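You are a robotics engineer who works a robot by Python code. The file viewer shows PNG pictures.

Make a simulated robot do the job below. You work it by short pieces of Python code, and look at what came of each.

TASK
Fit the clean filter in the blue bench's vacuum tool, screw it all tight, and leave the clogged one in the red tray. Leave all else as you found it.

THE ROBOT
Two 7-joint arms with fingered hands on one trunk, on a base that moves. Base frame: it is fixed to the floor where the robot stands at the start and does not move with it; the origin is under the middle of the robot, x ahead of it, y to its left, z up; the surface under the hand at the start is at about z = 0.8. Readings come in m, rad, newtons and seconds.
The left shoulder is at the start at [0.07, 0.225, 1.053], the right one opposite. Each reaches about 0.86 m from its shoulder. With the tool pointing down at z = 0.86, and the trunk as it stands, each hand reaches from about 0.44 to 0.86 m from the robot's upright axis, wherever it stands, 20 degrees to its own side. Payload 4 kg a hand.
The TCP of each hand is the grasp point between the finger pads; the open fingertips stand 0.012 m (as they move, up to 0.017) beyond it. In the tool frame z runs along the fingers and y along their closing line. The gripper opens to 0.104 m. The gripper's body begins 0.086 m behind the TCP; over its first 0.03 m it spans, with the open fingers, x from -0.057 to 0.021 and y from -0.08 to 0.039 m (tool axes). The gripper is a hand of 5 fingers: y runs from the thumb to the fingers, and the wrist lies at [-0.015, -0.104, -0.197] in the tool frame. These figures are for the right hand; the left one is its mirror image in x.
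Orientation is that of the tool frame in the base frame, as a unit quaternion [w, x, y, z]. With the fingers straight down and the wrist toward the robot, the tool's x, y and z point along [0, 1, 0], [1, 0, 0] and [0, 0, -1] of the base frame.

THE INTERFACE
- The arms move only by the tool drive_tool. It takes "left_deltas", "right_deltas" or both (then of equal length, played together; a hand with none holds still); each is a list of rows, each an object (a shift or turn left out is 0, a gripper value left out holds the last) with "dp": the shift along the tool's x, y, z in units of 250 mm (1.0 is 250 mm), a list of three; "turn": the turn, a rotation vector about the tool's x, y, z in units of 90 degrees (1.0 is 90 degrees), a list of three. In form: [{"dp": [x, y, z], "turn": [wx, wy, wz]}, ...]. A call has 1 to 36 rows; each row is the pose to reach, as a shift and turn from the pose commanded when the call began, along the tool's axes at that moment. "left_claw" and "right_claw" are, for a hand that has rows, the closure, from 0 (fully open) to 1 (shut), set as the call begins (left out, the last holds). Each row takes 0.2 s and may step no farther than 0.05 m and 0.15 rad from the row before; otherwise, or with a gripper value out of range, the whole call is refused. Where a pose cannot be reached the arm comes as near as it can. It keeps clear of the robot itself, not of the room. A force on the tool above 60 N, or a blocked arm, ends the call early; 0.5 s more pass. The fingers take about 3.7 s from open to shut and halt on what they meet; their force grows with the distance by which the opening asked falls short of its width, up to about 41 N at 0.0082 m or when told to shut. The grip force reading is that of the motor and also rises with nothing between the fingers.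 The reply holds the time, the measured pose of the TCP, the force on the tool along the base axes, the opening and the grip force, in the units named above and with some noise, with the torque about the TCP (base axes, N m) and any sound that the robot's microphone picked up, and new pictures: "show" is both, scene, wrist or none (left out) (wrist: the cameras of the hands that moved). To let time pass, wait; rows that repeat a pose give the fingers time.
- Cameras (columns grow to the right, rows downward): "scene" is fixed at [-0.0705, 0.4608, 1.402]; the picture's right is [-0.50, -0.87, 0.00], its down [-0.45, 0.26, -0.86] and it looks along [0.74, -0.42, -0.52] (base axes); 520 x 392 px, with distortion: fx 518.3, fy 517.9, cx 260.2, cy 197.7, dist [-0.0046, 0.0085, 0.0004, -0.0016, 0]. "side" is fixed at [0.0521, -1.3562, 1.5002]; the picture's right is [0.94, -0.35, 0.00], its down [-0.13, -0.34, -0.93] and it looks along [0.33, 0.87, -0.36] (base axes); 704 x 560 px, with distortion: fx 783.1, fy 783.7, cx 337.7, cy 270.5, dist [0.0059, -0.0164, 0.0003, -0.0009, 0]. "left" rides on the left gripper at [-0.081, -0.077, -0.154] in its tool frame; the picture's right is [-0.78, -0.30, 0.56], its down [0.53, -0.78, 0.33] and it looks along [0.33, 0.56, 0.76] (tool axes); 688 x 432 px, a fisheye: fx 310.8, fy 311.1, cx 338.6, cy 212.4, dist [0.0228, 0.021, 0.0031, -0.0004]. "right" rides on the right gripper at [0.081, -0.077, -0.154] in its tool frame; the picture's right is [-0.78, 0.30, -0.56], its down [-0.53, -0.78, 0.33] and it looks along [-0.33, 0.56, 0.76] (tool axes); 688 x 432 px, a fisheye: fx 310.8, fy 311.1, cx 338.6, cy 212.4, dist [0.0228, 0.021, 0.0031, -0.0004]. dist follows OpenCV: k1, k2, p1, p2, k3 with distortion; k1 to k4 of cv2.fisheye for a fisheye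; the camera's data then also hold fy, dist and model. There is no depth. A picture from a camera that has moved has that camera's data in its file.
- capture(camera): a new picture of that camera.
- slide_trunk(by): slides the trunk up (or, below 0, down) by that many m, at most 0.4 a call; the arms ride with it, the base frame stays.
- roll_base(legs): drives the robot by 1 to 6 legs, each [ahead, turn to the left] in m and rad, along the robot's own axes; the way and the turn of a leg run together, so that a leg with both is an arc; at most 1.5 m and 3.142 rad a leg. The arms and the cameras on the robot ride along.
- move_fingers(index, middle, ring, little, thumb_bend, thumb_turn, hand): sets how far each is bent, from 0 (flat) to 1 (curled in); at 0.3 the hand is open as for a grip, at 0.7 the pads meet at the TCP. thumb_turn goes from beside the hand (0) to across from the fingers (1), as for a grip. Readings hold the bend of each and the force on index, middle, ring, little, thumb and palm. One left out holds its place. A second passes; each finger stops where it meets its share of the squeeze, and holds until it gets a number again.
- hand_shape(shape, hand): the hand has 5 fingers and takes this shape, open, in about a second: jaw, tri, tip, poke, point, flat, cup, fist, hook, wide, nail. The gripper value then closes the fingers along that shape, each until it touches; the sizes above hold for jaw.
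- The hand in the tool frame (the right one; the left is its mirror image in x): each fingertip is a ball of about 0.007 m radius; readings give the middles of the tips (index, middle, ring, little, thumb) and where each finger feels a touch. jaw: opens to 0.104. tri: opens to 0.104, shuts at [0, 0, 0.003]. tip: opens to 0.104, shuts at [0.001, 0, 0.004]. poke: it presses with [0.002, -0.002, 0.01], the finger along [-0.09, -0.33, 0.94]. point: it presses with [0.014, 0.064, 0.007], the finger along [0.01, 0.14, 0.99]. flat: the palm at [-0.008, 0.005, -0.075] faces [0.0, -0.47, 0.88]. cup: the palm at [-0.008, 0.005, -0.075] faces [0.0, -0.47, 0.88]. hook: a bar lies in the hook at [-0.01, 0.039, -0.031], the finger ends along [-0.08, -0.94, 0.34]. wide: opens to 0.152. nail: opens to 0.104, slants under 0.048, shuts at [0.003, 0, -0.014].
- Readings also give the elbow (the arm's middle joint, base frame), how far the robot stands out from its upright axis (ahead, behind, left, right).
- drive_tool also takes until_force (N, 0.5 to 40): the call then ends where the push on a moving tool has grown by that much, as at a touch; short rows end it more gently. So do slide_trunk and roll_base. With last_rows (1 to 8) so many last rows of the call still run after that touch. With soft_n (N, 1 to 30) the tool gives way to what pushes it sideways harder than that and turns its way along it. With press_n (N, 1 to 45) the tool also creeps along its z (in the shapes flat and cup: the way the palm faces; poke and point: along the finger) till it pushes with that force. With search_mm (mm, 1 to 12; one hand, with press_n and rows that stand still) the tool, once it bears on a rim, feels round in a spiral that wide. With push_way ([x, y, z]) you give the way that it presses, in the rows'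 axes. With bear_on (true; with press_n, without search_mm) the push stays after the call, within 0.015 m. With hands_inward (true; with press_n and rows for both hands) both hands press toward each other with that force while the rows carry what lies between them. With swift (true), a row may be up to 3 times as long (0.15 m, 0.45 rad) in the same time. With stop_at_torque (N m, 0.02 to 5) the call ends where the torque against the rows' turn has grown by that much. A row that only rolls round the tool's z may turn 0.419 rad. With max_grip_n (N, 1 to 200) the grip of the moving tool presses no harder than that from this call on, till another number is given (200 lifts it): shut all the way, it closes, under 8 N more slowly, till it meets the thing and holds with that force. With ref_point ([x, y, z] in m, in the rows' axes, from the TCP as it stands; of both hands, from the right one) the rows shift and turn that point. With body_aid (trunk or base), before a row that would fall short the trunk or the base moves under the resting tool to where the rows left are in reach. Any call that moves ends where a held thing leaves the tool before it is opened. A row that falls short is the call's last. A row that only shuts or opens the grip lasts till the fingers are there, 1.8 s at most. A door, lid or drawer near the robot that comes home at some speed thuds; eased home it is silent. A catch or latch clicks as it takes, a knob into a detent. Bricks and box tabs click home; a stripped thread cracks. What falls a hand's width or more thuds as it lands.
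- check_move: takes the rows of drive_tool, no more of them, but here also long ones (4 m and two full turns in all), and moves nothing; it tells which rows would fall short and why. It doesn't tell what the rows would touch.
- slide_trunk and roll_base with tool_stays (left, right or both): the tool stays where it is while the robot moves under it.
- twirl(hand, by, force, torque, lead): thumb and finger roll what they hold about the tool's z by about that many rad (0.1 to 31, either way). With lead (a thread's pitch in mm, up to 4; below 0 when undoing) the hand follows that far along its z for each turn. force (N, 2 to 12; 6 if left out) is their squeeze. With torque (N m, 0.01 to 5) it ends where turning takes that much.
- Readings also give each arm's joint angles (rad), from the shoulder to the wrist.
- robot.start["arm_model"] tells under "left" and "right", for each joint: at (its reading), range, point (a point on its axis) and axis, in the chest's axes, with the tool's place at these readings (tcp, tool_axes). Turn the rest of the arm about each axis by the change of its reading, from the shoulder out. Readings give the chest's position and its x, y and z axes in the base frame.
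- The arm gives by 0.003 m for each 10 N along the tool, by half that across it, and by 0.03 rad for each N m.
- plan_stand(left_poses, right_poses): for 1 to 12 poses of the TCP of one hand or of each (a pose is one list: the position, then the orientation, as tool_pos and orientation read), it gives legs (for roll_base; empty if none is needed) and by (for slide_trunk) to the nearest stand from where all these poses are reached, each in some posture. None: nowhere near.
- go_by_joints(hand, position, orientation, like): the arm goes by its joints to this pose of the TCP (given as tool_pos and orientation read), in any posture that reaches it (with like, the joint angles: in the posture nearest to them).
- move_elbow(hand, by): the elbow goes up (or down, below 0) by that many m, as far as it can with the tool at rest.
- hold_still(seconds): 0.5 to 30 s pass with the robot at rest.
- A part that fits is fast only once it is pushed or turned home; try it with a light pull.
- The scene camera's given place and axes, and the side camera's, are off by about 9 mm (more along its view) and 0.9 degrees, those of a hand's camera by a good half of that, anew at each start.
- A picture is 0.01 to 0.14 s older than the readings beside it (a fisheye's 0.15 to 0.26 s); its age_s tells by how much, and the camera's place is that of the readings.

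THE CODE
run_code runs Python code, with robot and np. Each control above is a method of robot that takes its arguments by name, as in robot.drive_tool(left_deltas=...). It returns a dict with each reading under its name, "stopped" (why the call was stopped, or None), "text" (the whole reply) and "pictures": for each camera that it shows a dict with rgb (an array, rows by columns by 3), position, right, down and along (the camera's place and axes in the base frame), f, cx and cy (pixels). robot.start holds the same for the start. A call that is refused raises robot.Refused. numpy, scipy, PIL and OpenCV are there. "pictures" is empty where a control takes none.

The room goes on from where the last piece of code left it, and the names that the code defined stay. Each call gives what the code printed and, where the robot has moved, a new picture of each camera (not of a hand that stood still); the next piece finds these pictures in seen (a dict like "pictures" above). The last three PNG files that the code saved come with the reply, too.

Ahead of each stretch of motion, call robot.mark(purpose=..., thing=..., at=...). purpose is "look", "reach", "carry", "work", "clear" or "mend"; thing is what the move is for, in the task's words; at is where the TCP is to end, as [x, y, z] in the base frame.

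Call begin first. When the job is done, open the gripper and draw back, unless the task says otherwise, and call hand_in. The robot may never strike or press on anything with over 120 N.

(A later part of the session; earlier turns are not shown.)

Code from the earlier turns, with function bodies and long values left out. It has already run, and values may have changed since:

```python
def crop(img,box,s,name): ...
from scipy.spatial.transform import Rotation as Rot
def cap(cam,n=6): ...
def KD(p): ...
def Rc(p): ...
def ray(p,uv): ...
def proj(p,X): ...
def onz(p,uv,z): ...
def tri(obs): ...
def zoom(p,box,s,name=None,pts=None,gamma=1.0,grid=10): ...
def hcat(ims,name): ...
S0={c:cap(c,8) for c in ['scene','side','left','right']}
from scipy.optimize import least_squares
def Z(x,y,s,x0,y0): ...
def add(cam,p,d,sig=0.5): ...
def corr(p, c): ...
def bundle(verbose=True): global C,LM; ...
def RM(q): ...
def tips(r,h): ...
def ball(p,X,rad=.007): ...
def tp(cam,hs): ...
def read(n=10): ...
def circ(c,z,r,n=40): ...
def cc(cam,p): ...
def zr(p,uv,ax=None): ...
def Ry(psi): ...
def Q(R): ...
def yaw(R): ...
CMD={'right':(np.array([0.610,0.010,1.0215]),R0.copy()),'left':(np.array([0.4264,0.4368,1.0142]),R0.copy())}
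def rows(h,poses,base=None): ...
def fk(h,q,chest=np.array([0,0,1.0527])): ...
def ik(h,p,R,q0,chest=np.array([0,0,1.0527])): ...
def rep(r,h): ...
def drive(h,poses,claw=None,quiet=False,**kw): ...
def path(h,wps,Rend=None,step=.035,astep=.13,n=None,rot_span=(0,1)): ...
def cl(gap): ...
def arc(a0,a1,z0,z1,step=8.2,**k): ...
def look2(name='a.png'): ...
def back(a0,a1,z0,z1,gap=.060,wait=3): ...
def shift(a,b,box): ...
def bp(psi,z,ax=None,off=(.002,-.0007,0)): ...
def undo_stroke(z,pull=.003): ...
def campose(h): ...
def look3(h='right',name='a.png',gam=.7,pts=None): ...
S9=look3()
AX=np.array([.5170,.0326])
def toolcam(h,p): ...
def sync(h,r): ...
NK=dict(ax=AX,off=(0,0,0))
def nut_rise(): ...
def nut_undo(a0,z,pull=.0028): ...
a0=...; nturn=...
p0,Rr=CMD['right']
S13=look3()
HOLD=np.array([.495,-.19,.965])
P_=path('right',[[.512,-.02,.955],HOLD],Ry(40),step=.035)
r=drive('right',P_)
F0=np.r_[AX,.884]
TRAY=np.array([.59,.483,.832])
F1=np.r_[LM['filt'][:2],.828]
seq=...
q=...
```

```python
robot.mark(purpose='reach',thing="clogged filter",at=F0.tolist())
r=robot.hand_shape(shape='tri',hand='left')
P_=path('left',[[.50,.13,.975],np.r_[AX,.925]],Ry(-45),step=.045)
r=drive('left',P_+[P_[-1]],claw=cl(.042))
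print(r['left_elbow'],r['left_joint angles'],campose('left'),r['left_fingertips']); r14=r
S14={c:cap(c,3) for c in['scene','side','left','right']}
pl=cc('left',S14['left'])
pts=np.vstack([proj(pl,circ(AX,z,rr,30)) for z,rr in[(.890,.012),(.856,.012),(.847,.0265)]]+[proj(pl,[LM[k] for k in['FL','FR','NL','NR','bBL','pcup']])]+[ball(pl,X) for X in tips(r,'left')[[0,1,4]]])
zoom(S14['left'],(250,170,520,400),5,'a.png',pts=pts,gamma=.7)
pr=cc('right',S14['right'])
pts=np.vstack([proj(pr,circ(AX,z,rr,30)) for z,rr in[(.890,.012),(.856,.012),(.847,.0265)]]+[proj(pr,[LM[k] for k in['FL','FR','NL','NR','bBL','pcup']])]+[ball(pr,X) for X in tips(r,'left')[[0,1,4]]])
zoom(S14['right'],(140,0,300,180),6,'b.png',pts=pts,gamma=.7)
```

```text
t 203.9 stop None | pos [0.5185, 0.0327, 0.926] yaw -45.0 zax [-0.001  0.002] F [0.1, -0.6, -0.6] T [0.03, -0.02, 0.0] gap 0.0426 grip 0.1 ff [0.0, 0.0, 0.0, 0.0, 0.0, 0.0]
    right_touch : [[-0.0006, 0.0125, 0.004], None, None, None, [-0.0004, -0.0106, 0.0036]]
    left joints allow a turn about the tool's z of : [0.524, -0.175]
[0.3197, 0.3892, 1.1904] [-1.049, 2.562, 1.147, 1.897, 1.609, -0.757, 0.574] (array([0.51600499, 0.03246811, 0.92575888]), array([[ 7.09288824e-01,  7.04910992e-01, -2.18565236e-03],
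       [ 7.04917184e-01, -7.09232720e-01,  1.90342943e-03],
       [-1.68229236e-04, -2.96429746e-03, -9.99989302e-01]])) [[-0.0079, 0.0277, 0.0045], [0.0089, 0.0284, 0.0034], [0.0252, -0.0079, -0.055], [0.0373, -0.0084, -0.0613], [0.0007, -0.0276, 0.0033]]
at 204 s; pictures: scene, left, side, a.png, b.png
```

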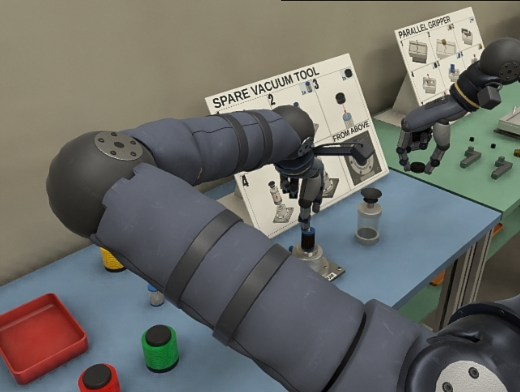

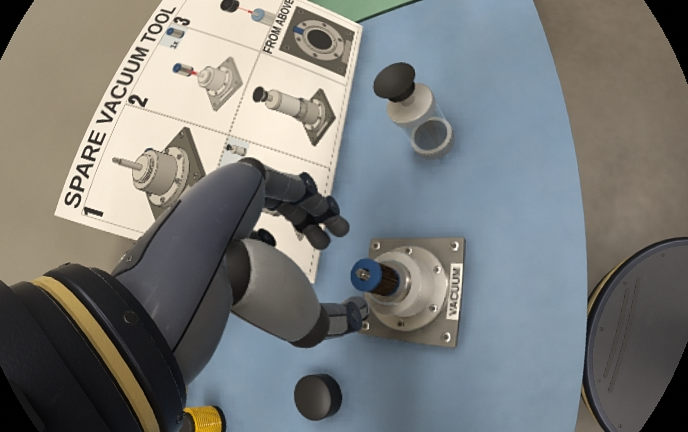

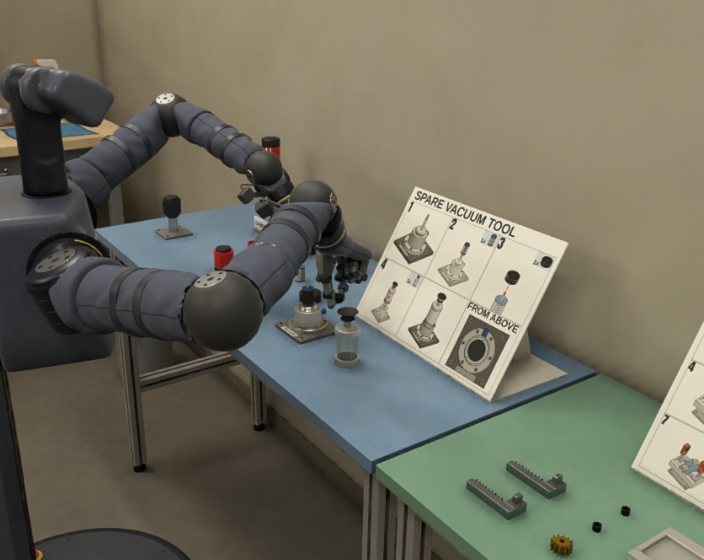

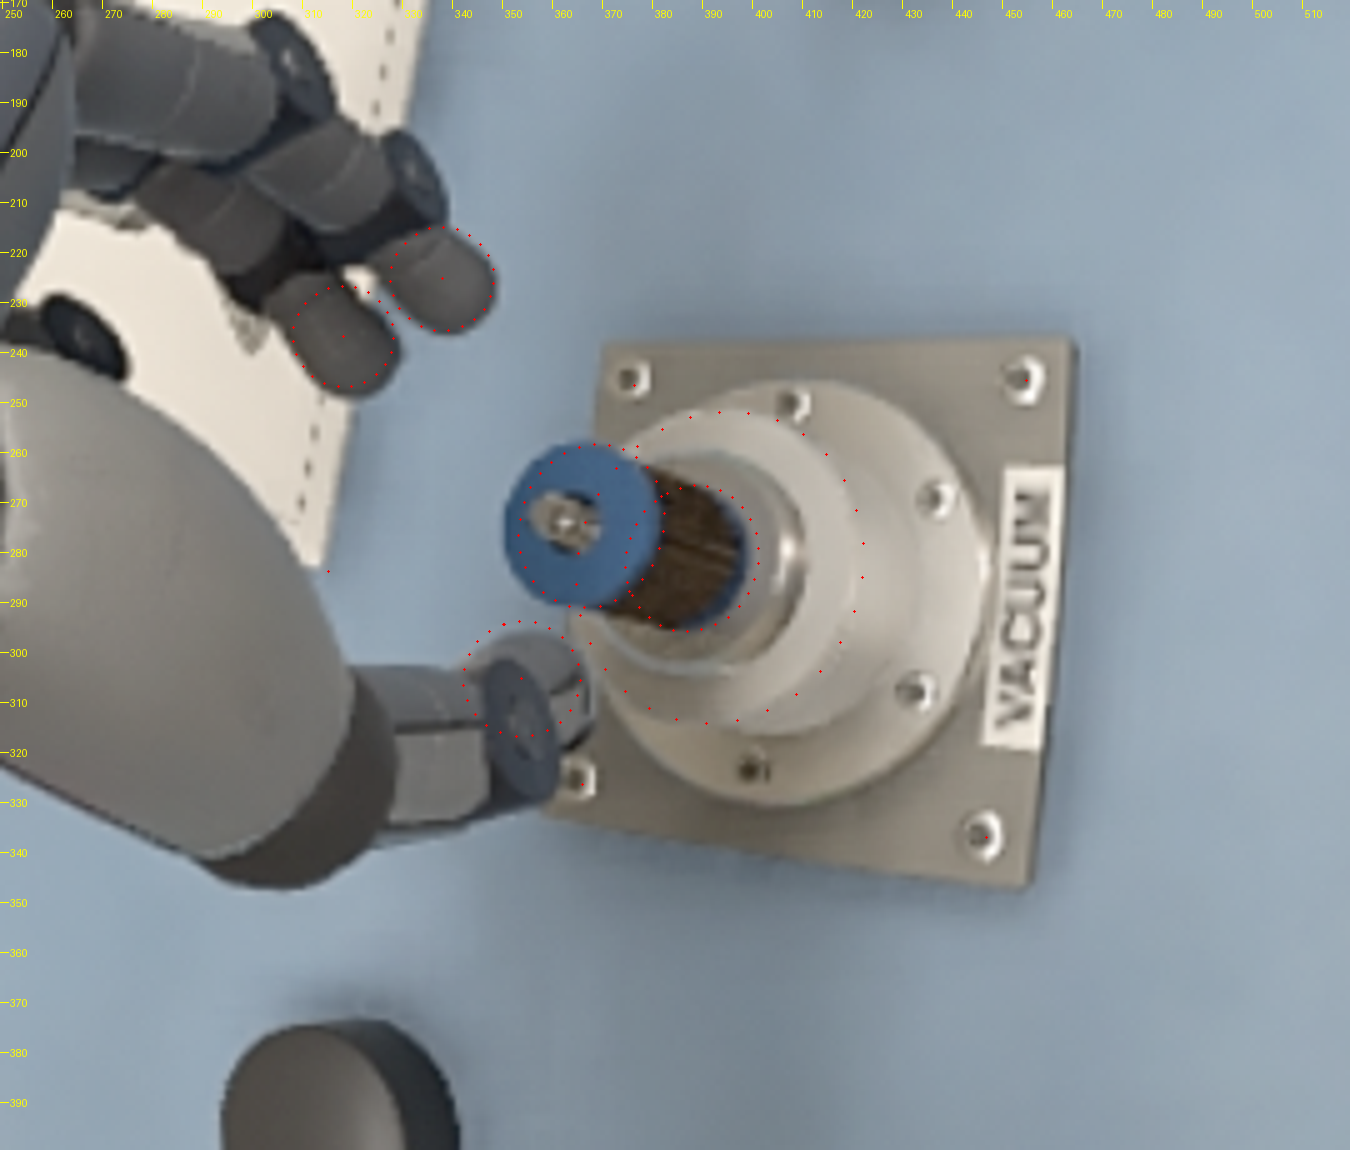

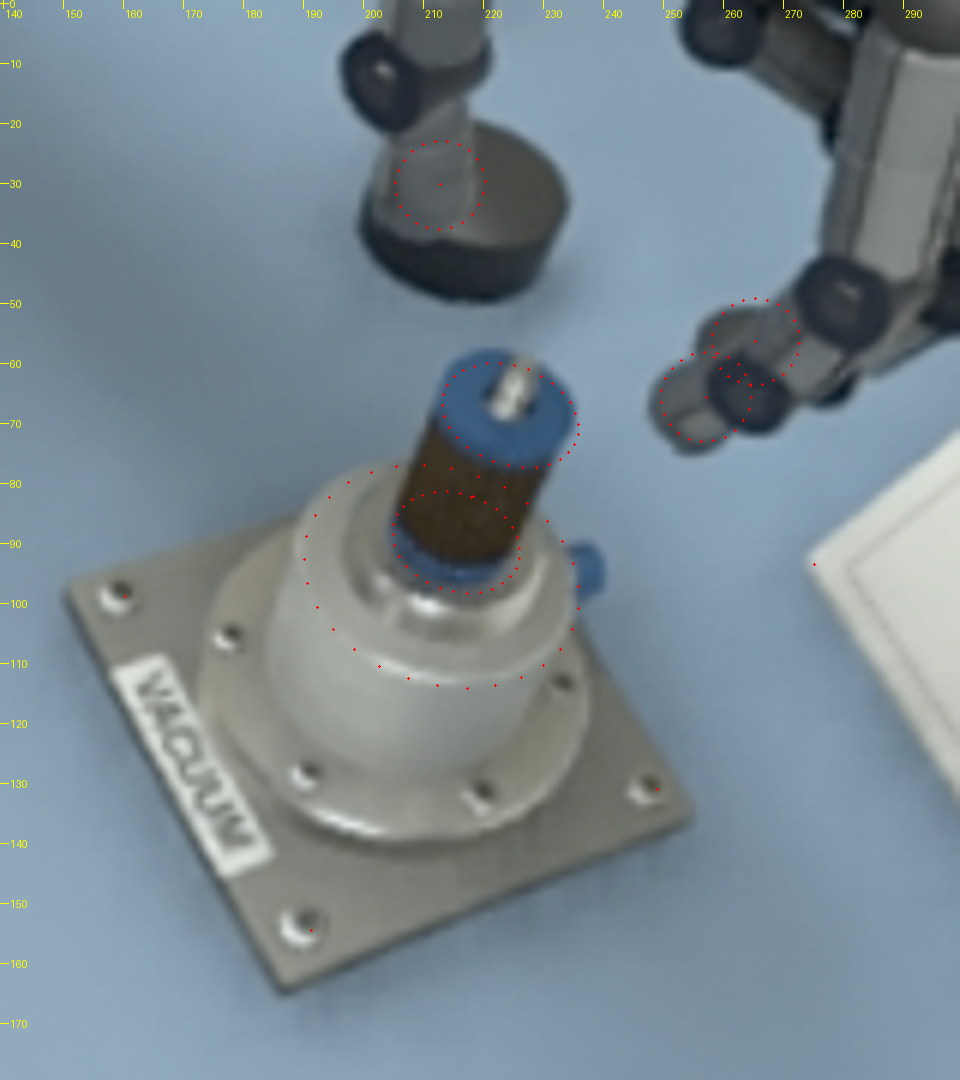

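```python
oL=dict(FR=Z(628,378,5,250,170),NR=Z(1019,378,5,250,170),NL=Z(979,835,5,250,170),FL=Z(576,779,5,250,170),bBL=Z(319,567,5,250,170))
oR=dict(NL=Z(120,590,6,140,0),NR=Z(306,922,6,140,0),FR=Z(650,784,6,140,0),bBL=Z(805,558,6,140,0))
def locate(h,pic,obs,extra=[]):
    p=cc(h,pic); X=np.array([LM[k] for k in obs]+[e[0] for e in extra]);U=np.array(list(obs.values())+[e[1] for e in extra])
    s=least_squares(lambda c:np.r_[((proj(corr(p,c),X)-U)/.35).ravel(),c[:3]/.002,c[3:]/.003],np.zeros(6),x_scale=.001)
    q=corr(p,s.x); t=toolcam(h,pic); R=Rc(q).T@Rc(t); pos=q['position']-R@t['position']
    return pos,R,q,np.abs(s.fun[:-6]).max()*.35
pos,Rl,ql,e=locate('left',S14['left'],oL); print(pos,Rl[:,2],e)
posr,Rr_,qr,e=locate('right',S14['right'],oR); print(posr,e)
print('filter top',tri([(ql,Z(581,524,5,250,170)),(qr,Z(505,400,6,140,0))]),'stud top',tri([(ql,Z(549,514,5,250,170)),(qr,Z(522,366,6,140,0))]))
print('index',tri([(ql,Z(446,281,5,250,170)),(qr,Z(692,408,6,140,0))]),pos+Rl@np.array(r['left_fingertips'][0]))
print(robot.check_move(left_deltas=rows('left',[(F0,Ry(-45)),(np.r_[AX,.95],Ry(-45))]))['text'])
```

```text
[0.51513206 0.03277956 0.92431615] [-0.00459466  0.00168577 -0.99998149] 0.44311308646612707
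[ 0.49332948 -0.19138488  0.96450951] 0.30518291840388656
filter top (array([0.5165, 0.0331, 0.8912]), [0.0005, 0.0005]) stud top (array([0.517 , 0.0332, 0.8994]), [0.0005, 0.0005])
index (array([0.5333, 0.0076, 0.9171]), [0.0001, 0.0001]) [0.52909736 0.00760773 0.91970717]
every row is in reach
left fingertips at the last pose, as now bent (base frame): [[0.531, 0.007, 0.945], [0.543, 0.019, 0.946], [0.529, 0.056, 1.004], [0.537, 0.065, 1.01], [0.497, 0.053, 0.946]]
at 204 s; pictures: scene, side
```

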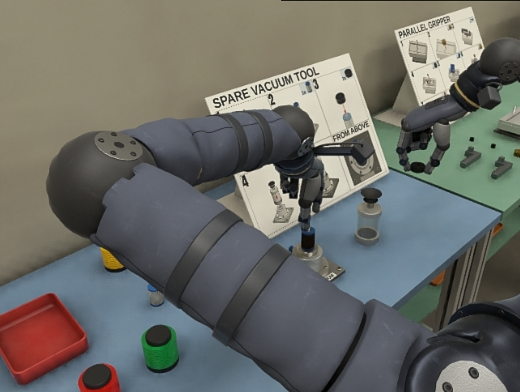

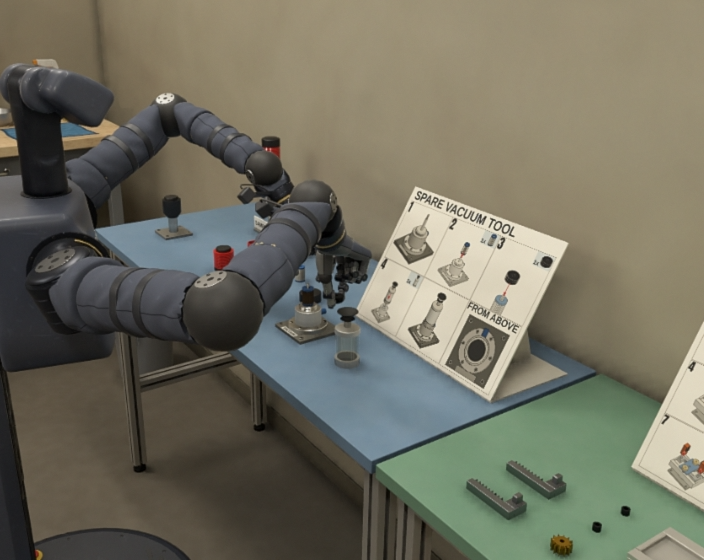

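```python
F0=np.r_[AX,.885]+Ry(-45)@np.array([0,-.001,0])
r=drive('left',path('left',[F0],step=.012),quiet=True)
r=drive('left',[(F0,Ry(-45))],claw=cl(.014),max_grip_n=9); print(campose('left')[0],r['left_fingertips'])
r15=r; S15={c:cap(c,3) for c in['scene','left','right']}
hcat([zoom(S15['left'],(280,200,480,380),4,gamma=.7),zoom(S15['right'],(140,0,300,180),4,gamma=.7)],'a.png')
```

```text
t 206.3 stop None | pos [0.5173, 0.034, 0.8843] yaw -45.0 zax [-0.001  0.002] F [0.2, 0.3, -0.7] T [-0.03, 0.04, 0.01] gap 0.0212 grip 9.2 ff [3.3, 2.6, 0.0, 0.1, 5.6, 0.0]
    left_mean force : [-0.07, -0.1, 0.13]
    left_touch : [[-0.0071, 0.0124, 0.004], [0.0048, 0.0118, 0.0031], None, None, [0.0001, -0.0093, 0.0021]]
    right_mean force : [-0.03, 0.07, -0.15]
    right_touch : [[-0.0003, 0.0128, 0.0041], None, None, None, [0.0003, -0.0114, 0.0034]]
    left joints allow a turn about the tool's z of : [0.349, 0.0]
[0.51477432 0.03385517 0.88568445] [[-0.0076, 0.0163, 0.0036], [0.0087, 0.0155, 0.0032], [0.0244, -0.0068, -0.0599], [0.0357, -0.008, -0.0662], [0.0, -0.0167, 0.002]]
at 206 s; pictures: scene, left, side, a.png
```

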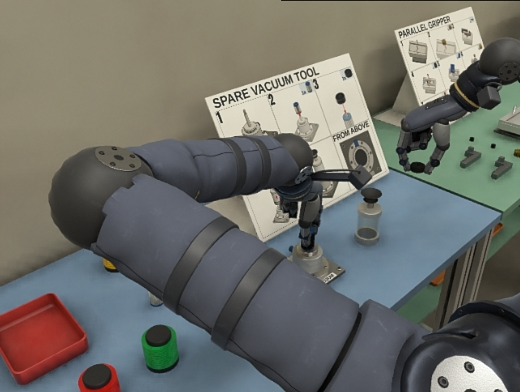

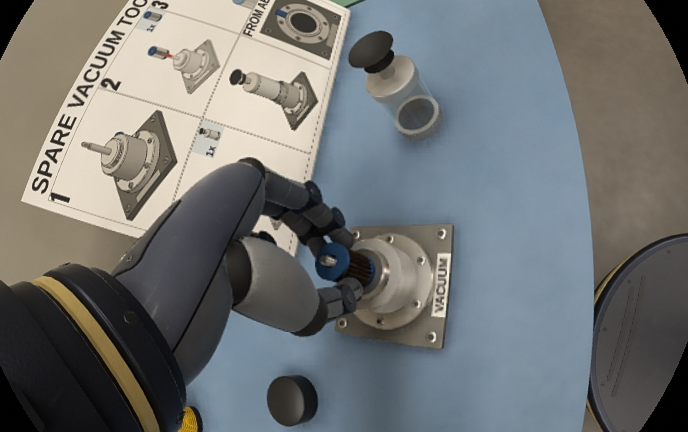

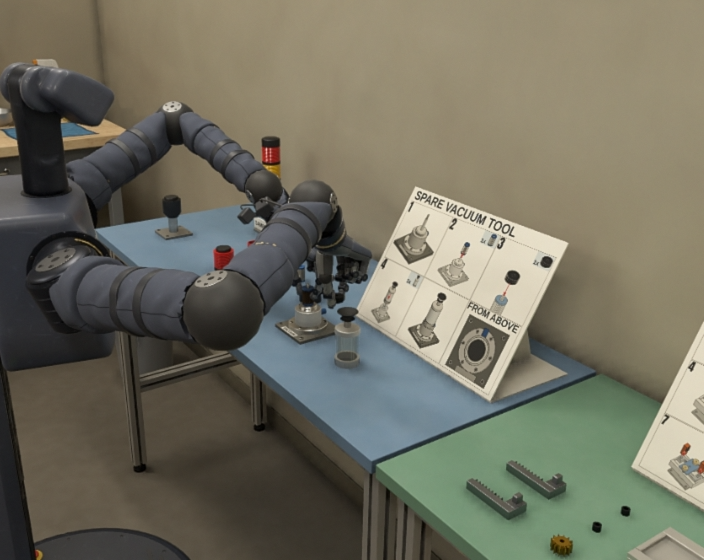

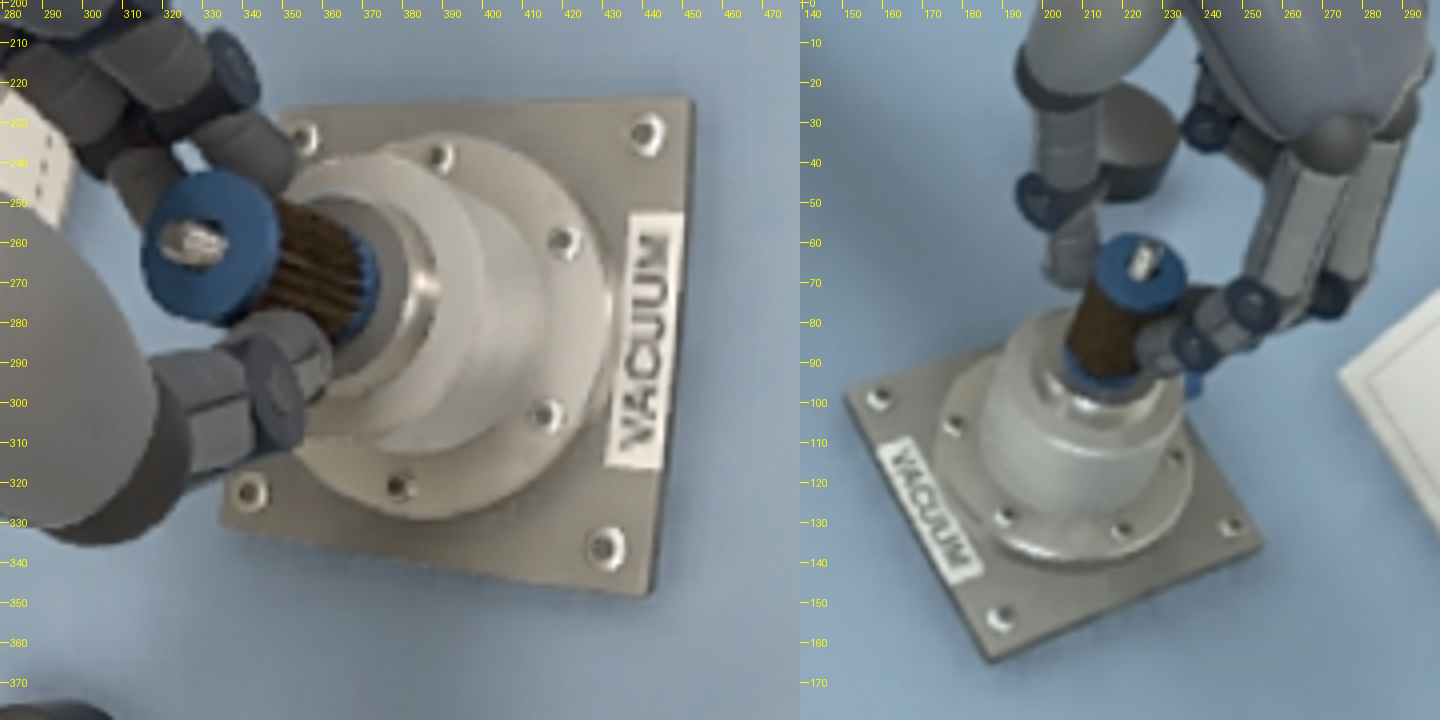

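```python
ps=cc('scene',S15['scene']); print([onz(ps,uv,.825).round(3) for uv in[(53,293),(86,335),(14,372),(33,330)]])
robot.mark(purpose='carry',thing="clogged filter",at=TRAY.tolist())
up=[(F0+[0,0,d],Ry(-45)) for d in(.002,.006,.011,.016,.021,.026,.031,.036,.041,.046,.051)]
base=CMD['left']; CMD['left']=up[-1]
P_=path('left',[F0+[.002,.012,.066],[.555,.25,.945],TRAY+[-.003,-.025,.075],TRAY+[0,0,.010]],Ry(-15),step=.045); CMD['left']=base
ck=robot.check_move(left_deltas=rows('left',up+P_)); print(ck['text'])
if 'every row' in ck['text']:
    r=drive('left',up,until_force=6)
    print(campose('left')[0]); r16=r; S16={c:cap(c,3) for c in['left','right']}
    hcat([zoom(S16['left'],(280,200,480,380),4,gamma=.7),zoom(S16['right'],(140,0,300,180),4,gamma=.7)],'a.png')
    if not r['stopped']:
        r=drive('left',P_); print(r['left_elbow'],r['left_joint angles'])
```

```text
[array([0.669, 0.446, 0.825]), array([0.544, 0.423, 0.825]), array([0.526, 0.528, 0.825]), array([0.598, 0.491, 0.825])]
every row is in reach
left fingertips at the last pose, as now bent (base frame): [[0.604, 0.471, 0.837], [0.608, 0.488, 0.838], [0.589, 0.509, 0.901], [0.591, 0.52, 0.907], [0.574, 0.487, 0.839]]
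t 208.8 stop None | pos [0.5169, 0.0331, 0.9359] yaw -45.0 zax [-0.001  0.002] F [-0.4, 0.0, 0.6] T [0.01, 0.02, -0.01] gap 0.0199 grip 8.6 ff [4.1, 3.5, 0.1, 0.0, 6.9, 0.1]
    left_touch : [[-0.0068, 0.0103, 0.0044], [0.0064, 0.0112, 0.0036], None, None, [0.001, -0.0105, 0.0017]]
    right_touch : [[0.0, 0.0131, 0.004], None, None, None, [0.0015, -0.0126, 0.0028]]
    left joints allow a turn about the tool's z of : [0.524, -0.175]
[0.51680265 0.03281836 0.9363027 ]
t 212.7 stop None | pos [0.5906, 0.4836, 0.8402] yaw -15.3 zax [-0.003  0.   ] F [0.7, -0.5, 0.7] T [-0.02, 0.03, -0.03] gap 0.0199 grip 8.9 ff [4.2, 3.6, 0.1, 0.0, 7.1, 0.1]
    left_touch : [[-0.0067, 0.0116, 0.0044], [0.0058, 0.0115, 0.0033], None, None, [0.0009, -0.0112, 0.0016]]
    right_touch : [[0.0008, 0.0133, 0.0042], None, None, None, [0.0018, -0.0118, 0.0037]]
    left joints allow a turn about the tool's z of : [0.698, -2.269]
[0.1977, 0.5221, 1.1218] [-0.948, 1.976, 0.635, 1.379, 2.084, -0.66, -0.332]
at 213 s; pictures: scene, left, side, a.png
```

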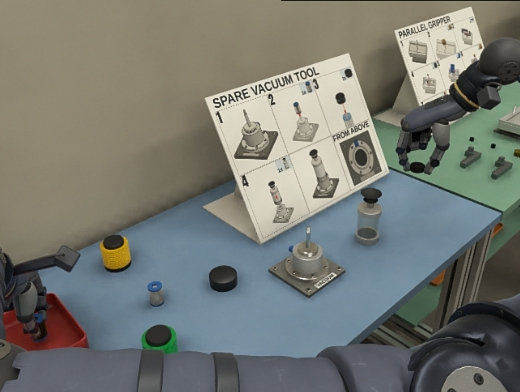

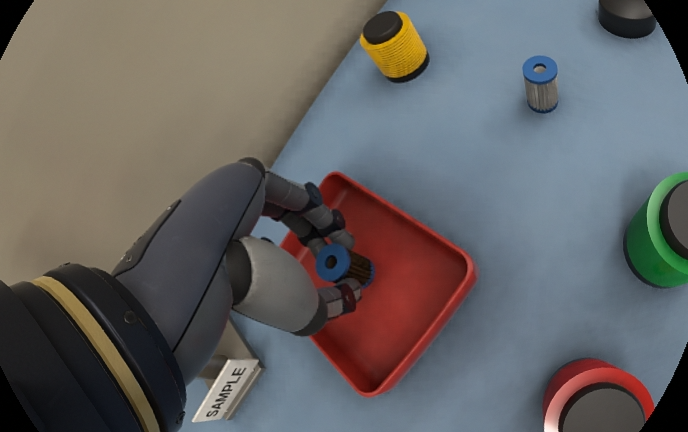

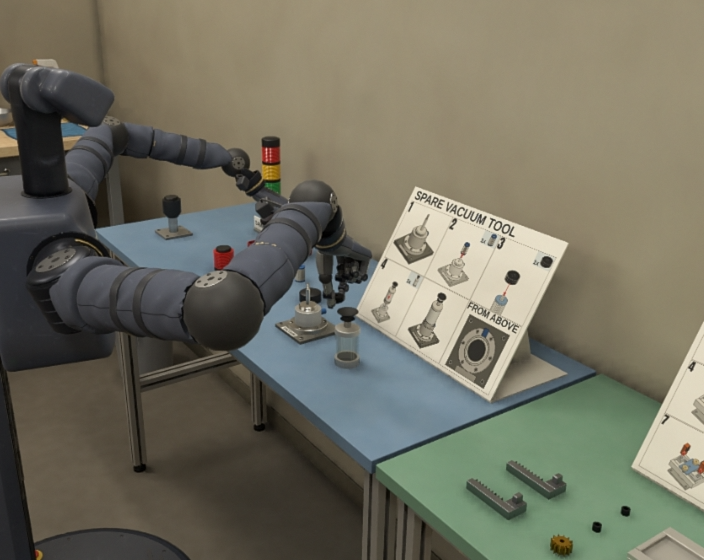

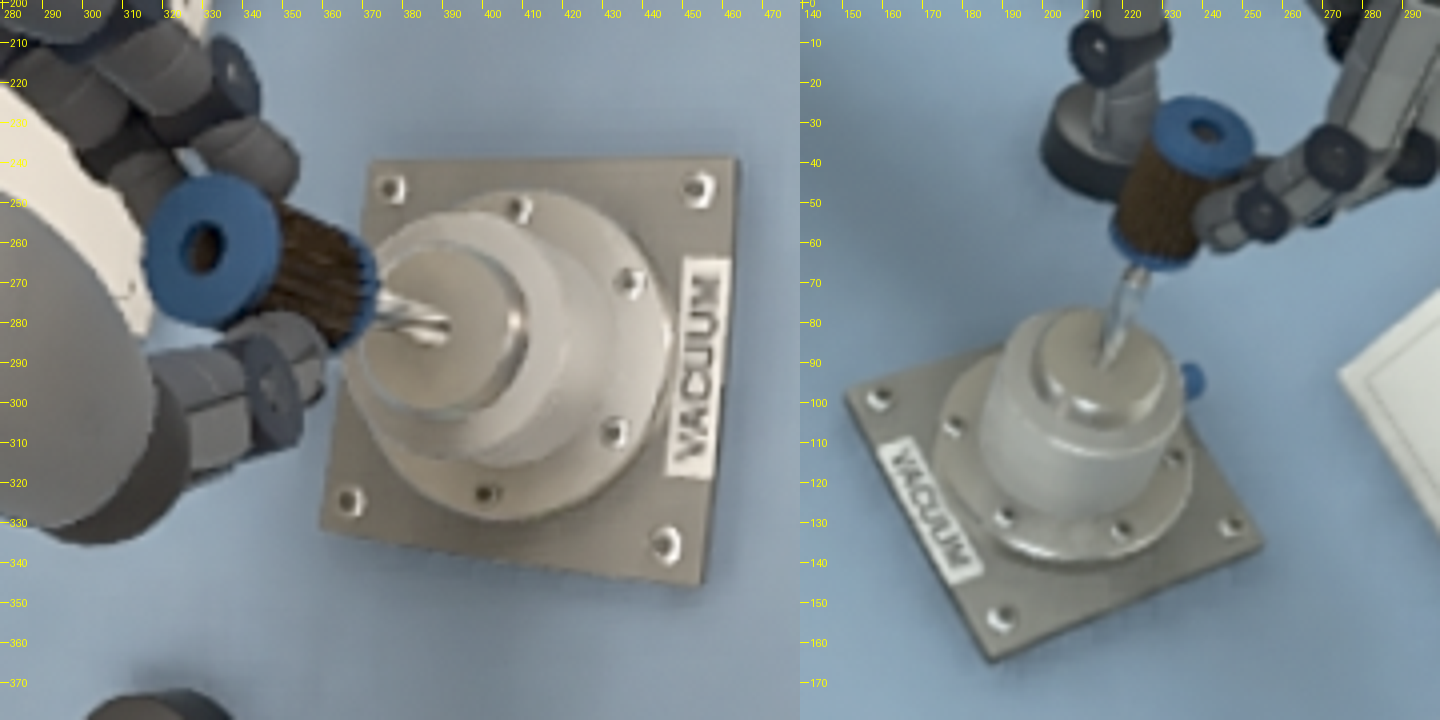

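```python
p0,Rl=CMD['left']
r=drive('left',[(p0+[0,0,-d],Rl) for d in(.003,.006,.008,.010,.012,.014,.016,.018)],until_force=2.5)
sync('left',r)
robot.mark(purpose='clear',thing="clogged filter",at=(TRAY+[0,-.01,.05]).tolist())
r=drive('left',[CMD['left']],claw=cl(.042)); print(sync('left',r))
r17=r; S17={c:cap(c,3) for c in['left','scene']}
pl=cc('left',S17['left']); f=LM['filt']
pts=np.vstack([proj(pl,circ(f,z,.012,30)) for z in(.834,.800)])
hcat([zoom(S17['left'],(280,170,480,400),4,gamma=.7),zoom(S17['left'],(500,35,590,130),8,gamma=.7,pts=pts)],'a.png')
```

```text
t 214.6 stop stopped in row 7 (left hand): the force on the tool changed by as much as was asked; the commanded pose now lies on the row's line, as far along as the tool got | pos [0.5897, 0.4823, 0.8295] yaw -14.9 zax [0. 0.] F [0.1, -0.1, 0.4] T [-0.01, 0.0, 0.0] gap 0.0199 grip 9.1 ff [4.4, 3.7, 0.0, 0.0, 7.4, 0.0]
    left_touch : [[-0.0058, 0.0107, 0.0035], [0.0054, 0.0115, 0.0029], None, None, [0.0007, -0.011, 0.0027]]
    right_touch : [[0.0012, 0.0129, 0.0028], None, None, None, [0.0012, -0.0123, 0.003]]
    left joints allow a turn about the tool's z of : [0.698, -0.349]
    stopped in row 7 (left hand) : the force on the tool changed by as much as was asked; the commanded pose now lies on the row's line, as far along as the tool got
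t 216.1 stop None | pos [0.5902, 0.4822, 0.8301] yaw -14.9 zax [0. 0.] F [0.4, -0.2, 0.1] T [0.0, -0.01, 0.0] gap 0.0419 grip 0.1 ff [0.0, 0.1, 0.0, 0.0, 0.1, 0.1]
    left_mean force : [-0.18, 0.04, 0.5]
    right_mean force : [0.06, 0.17, 0.09]
    right_touch : [[0.0007, 0.0127, 0.004], None, None, None, [0.0007, -0.012, 0.0035]]
    left joints allow a turn about the tool's z of : [0.698, -0.349]
(array([0.59011038, 0.48207593, 0.83017624]), array([[ 2.56387521e-01,  9.66573396e-01, -1.14441628e-03],
       [ 9.66574040e-01, -2.56387023e-01,  5.64551784e-04],
       [ 2.52267251e-04, -1.25090710e-03, -9.99999186e-01]]))
at 216 s; pictures: scene, left, side, a.png
```

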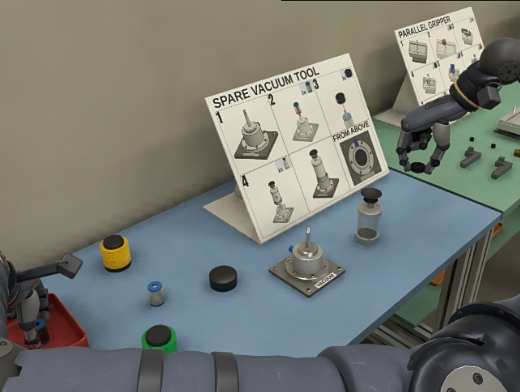

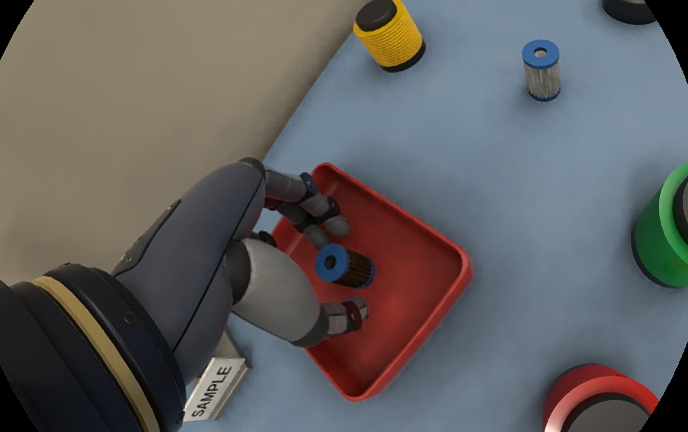

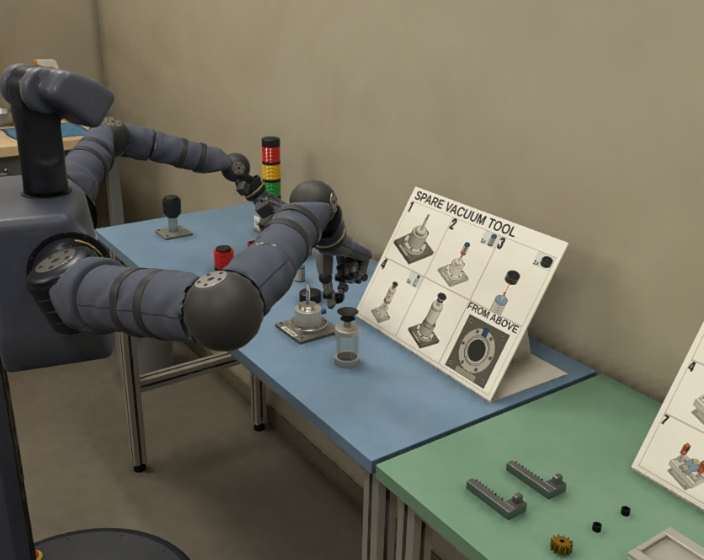

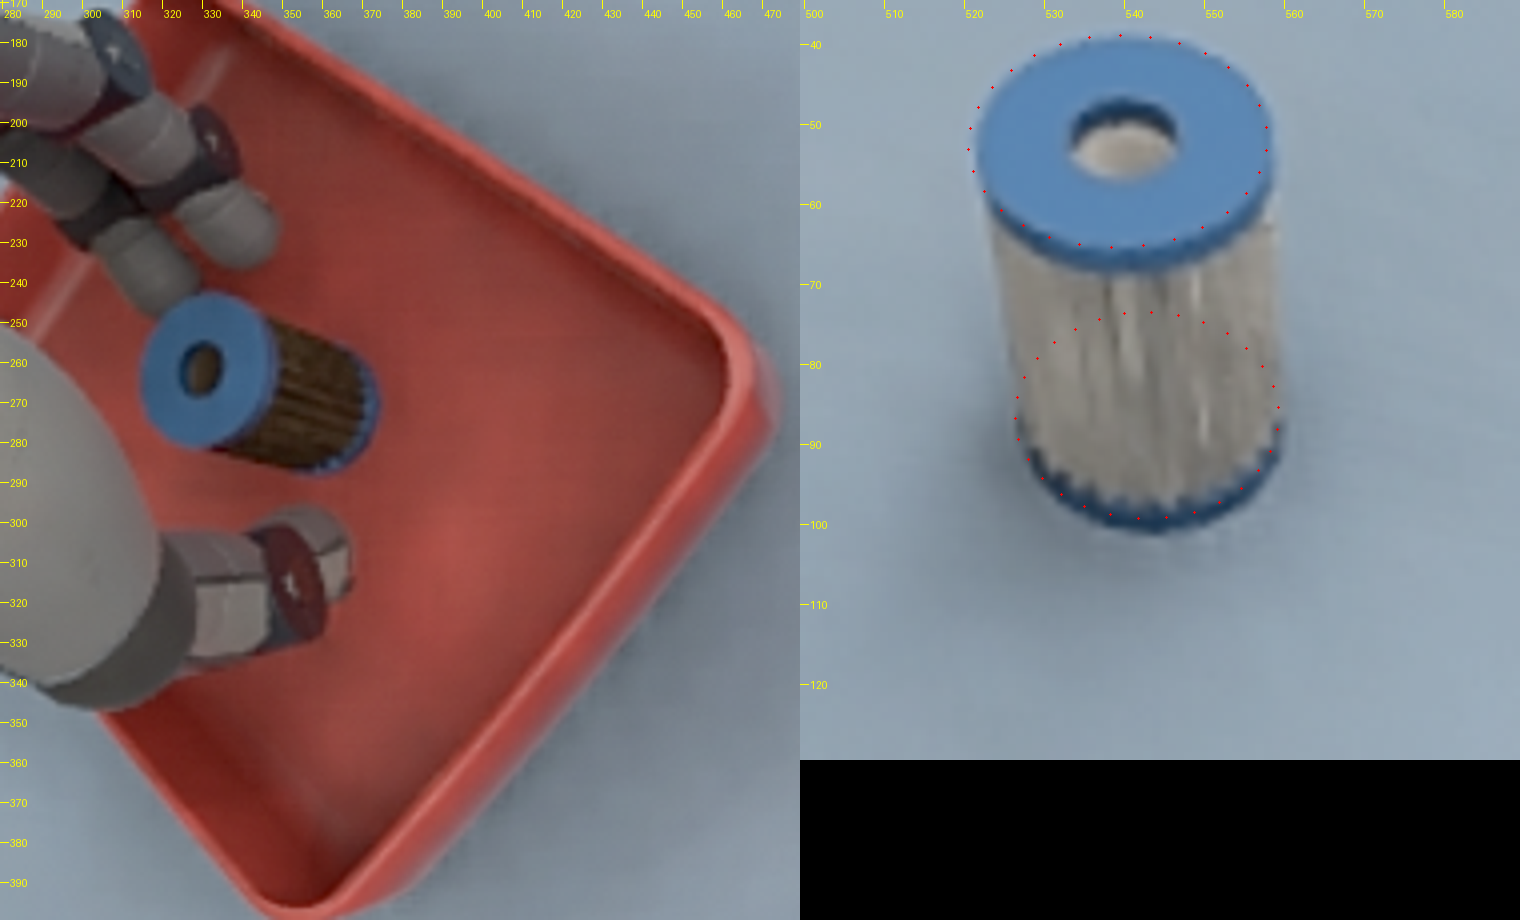

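```python
R1=Ry(-30); F1=np.array([.5860,.2964,.8278])+R1@np.array([0,-.001,0])
robot.mark(purpose='reach',thing="clean filter",at=F1.tolist())
p0=CMD['left'][0]
P_=path('left',[p0+[0,0,.028],p0+[0,-.02,.052],F1+[0,.025,.056],F1+[0,0,.03],F1],R1,step=.024,rot_span=(.1,.85))
print(np.array([p for p,_ in P_]).round(3))
ck=robot.check_move(left_deltas=rows('left',P_)); print(ck['text'])
r=drive('left',P_+[P_[-1]]); print(campose('left')[0])
S18={c:cap(c,3) for c in['left','scene']}
hcat([zoom(S18['left'],(280,200,420,340),6,gamma=.7),zoom(S17['left'],(280,200,420,340),6,gamma=.7)],'a.png')
```

```text
[[0.59  0.482 0.841]
 [0.59  0.482 0.853]
 [0.59  0.479 0.867]
 [0.59  0.466 0.881]
 [0.59  0.452 0.883]
 [0.589 0.433 0.883]
 [0.589 0.412 0.883]
 [0.587 0.389 0.884]
 [0.586 0.366 0.884]
 [0.586 0.345 0.884]
 [0.585 0.327 0.884]
 [0.585 0.311 0.879]
 [0.585 0.299 0.864]
 [0.585 0.297 0.851]
 [0.585 0.297 0.838]
 [0.585 0.297 0.828]]
every row is in reach
left fingertips at the last pose, as now bent (base frame): [[0.604, 0.276, 0.824], [0.612, 0.292, 0.825], [0.592, 0.323, 0.885], [0.595, 0.333, 0.89], [0.56, 0.312, 0.825]]
t 220.0 stop None | pos [0.5847, 0.2969, 0.828] yaw -30.3 zax [0.002 0.004] F [0.6, -0.5, -0.2] T [-0.01, 0.01, -0.02] gap 0.0421 grip 0.1 ff [0.1, 0.1, 0.0, 0.0, 0.0, 0.0]
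    right_touch : [[-0.0001, 0.0136, 0.004], None, None, None, [0.0012, -0.0119, 0.0031]]
    left joints allow a turn about the tool's z of : [1.047, 0.0]
[0.58399939 0.29570267 0.8288097 ]
at 220 s; pictures: scene, left, side, a.png
```

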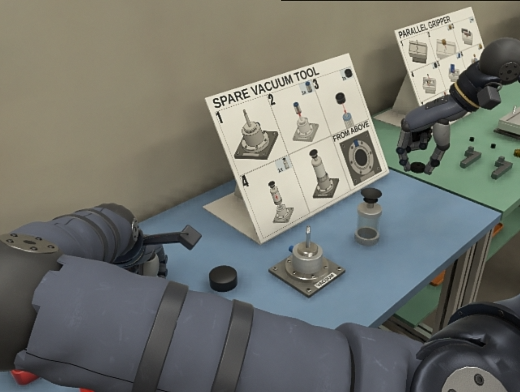

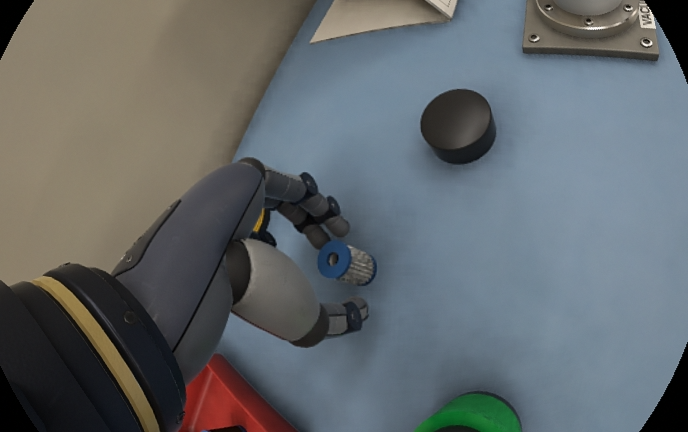

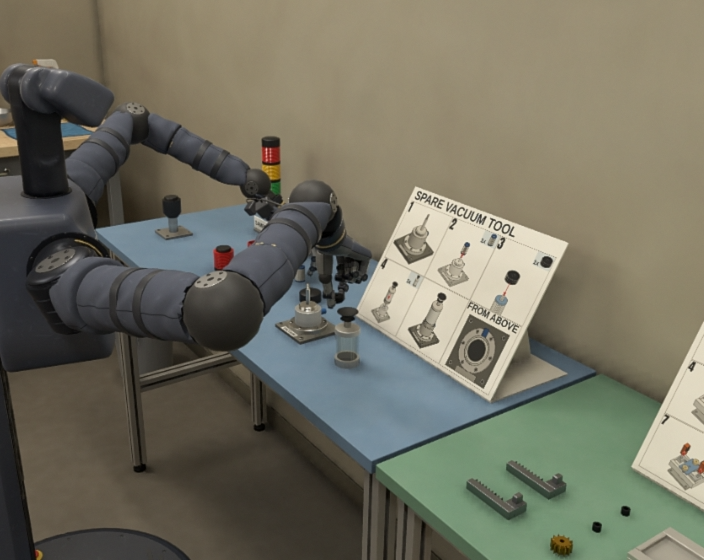

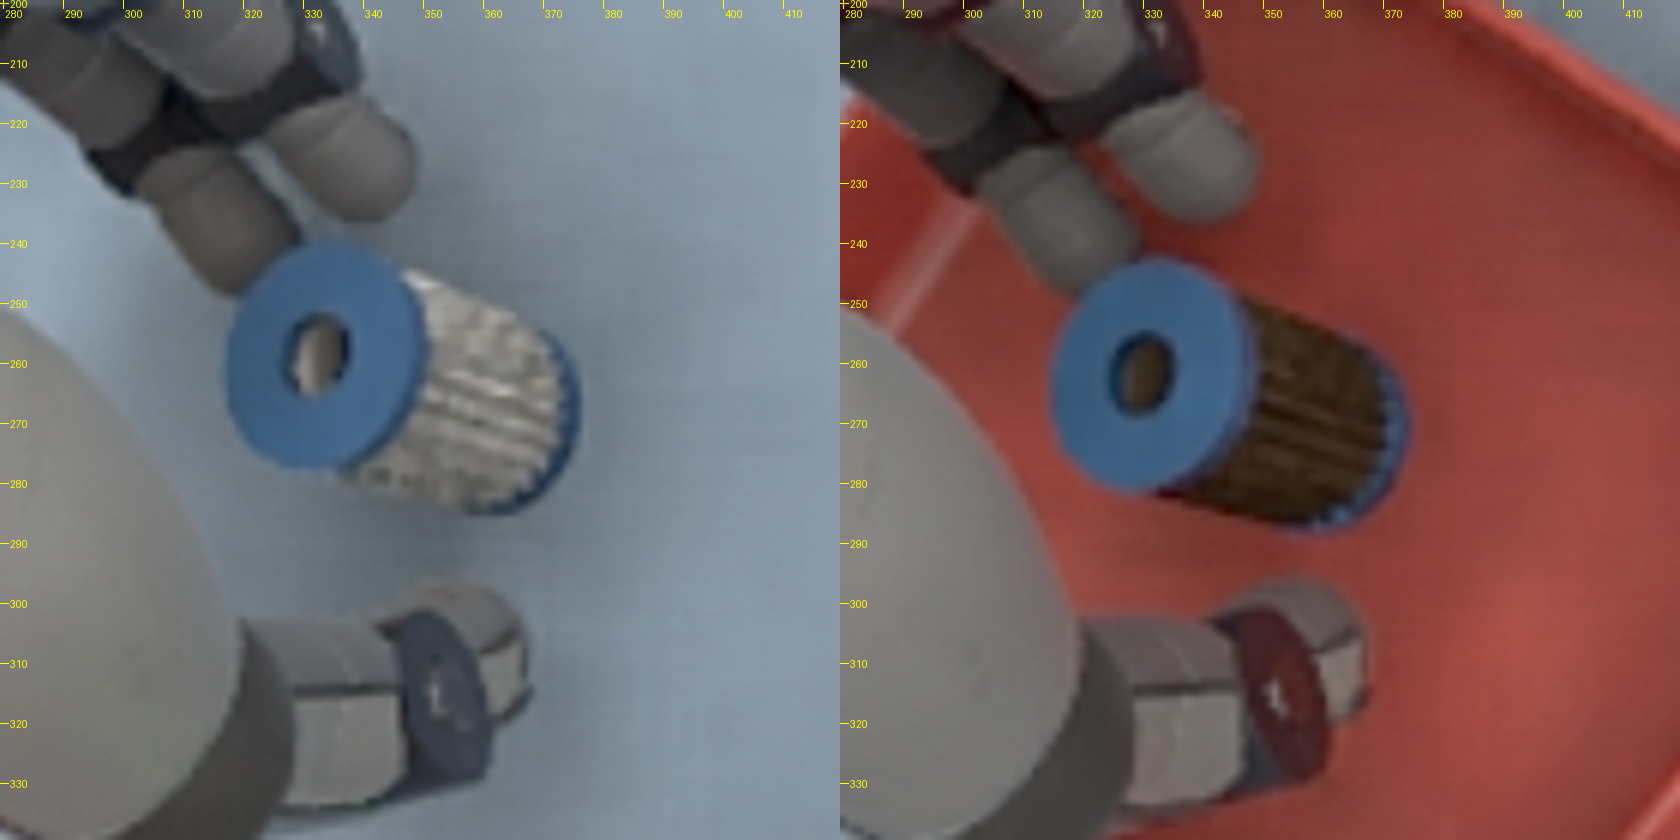

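```python
F1b=F1+R1@np.array([-.0017,.0011,0])
r=drive('left',[(F1b,R1)]*5,claw=cl(.014),max_grip_n=9)
S19={c:cap(c,3) for c in['left']}
ok=r['left_finger forces'][4]>2.5
if ok:
    robot.mark(purpose='carry',thing="clean filter",at=F0.tolist())
    H=F0+[0,0,.052]
    P_=path('left',[F1b+[0,0,.03],F1b+[-.004,-.02,.075],[.54,.13,.945],H+[0,.015,.012],H],Ry(-45),step=.035,rot_span=(.1,.85))
    print(np.array([p for p,_ in P_]).round(3))
    ck=robot.check_move(left_deltas=rows('left',P_+[(F0,Ry(-45))])); print(ck['text'])
    r=drive('left',P_+[P_[-1]]); print(campose('left')[0],r['left_joint angles'])
r20=r;S20={c:cap(c,4) for c in['left','right','scene']}
hcat([zoom(S20['left'],(300,220,470,360),5,gamma=.7),zoom(S16['left'],(300,220,470,360),5,gamma=.7)],'a.png')
hcat([zoom(S20['right'],(180,10,280,120),8,gamma=.7),zoom(S16['right'],(180,10,280,120),8,gamma=.7)],'b.png')
zoom(S20['scene'],(285,190,335,260),10,'c.png',gamma=.7)
```

```text
t 221.4 stop None | pos [0.5843, 0.2964, 0.8281] yaw -30.3 zax [0.002 0.004] F [-0.8, -0.3, -0.4] T [0.03, -0.04, -0.02] gap 0.0195 grip 9.1 ff [4.0, 3.5, 0.0, 0.1, 7.0, 0.0]
    left_mean force : [-0.06, 0.26, 0.23]
    left_touch : [[-0.0067, 0.0113, 0.0038], [0.006, 0.0106, 0.0035], None, None, [-0.0002, -0.0103, 0.004]]
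    right_mean force : [0.25, 0.11, -0.05]
    right_touch : [[0.0003, 0.0128, 0.0041], None, None, None, [0.0006, -0.012, 0.0033]]
    left joints allow a turn about the tool's z of : [1.047, 0.0]
[[0.585 0.295 0.843]
 [0.585 0.295 0.861]
 [0.584 0.287 0.885]
 [0.581 0.273 0.904]
 [0.576 0.254 0.916]
 [0.569 0.228 0.926]
 [0.56  0.198 0.935]
 [0.55  0.166 0.941]
 [0.542 0.136 0.945]
 [0.533 0.109 0.947]
 [0.523 0.083 0.948]
 [0.518 0.061 0.949]
 [0.516 0.045 0.948]
 [0.516 0.033 0.937]]
every row is in reach
left fingertips at the last pose, as now bent (base frame): [[0.52, 0.018, 0.881], [0.532, 0.029, 0.882], [0.527, 0.057, 0.948], [0.534, 0.066, 0.953], [0.503, 0.046, 0.883]]
t 224.8 stop None | pos [0.5135, 0.033, 0.937] yaw -45.1 zax [-0.001 -0.003] F [-1.2, -0.6, -0.2] T [0.01, -0.02, -0.01] gap 0.0196 grip 9.1 ff [4.1, 3.6, 0.0, 0.1, 7.1, 0.0]
    left_touch : [[-0.0064, 0.0103, 0.004], [0.0064, 0.0112, 0.0033], None, None, [-0.0006, -0.0101, 0.0027]]
    right_touch : [[0.001, 0.0126, 0.0029], None, None, None, [0.0021, -0.0117, 0.0028]]
    left joints allow a turn about the tool's z of : [0.698, -0.175]
[0.51388973 0.03257173 0.93914577] [-1.004, 2.562, 1.127, 1.908, 1.651, -0.747, 0.564]
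at 225 s; pictures: scene, left, side, a.png, b.png, c.png
```

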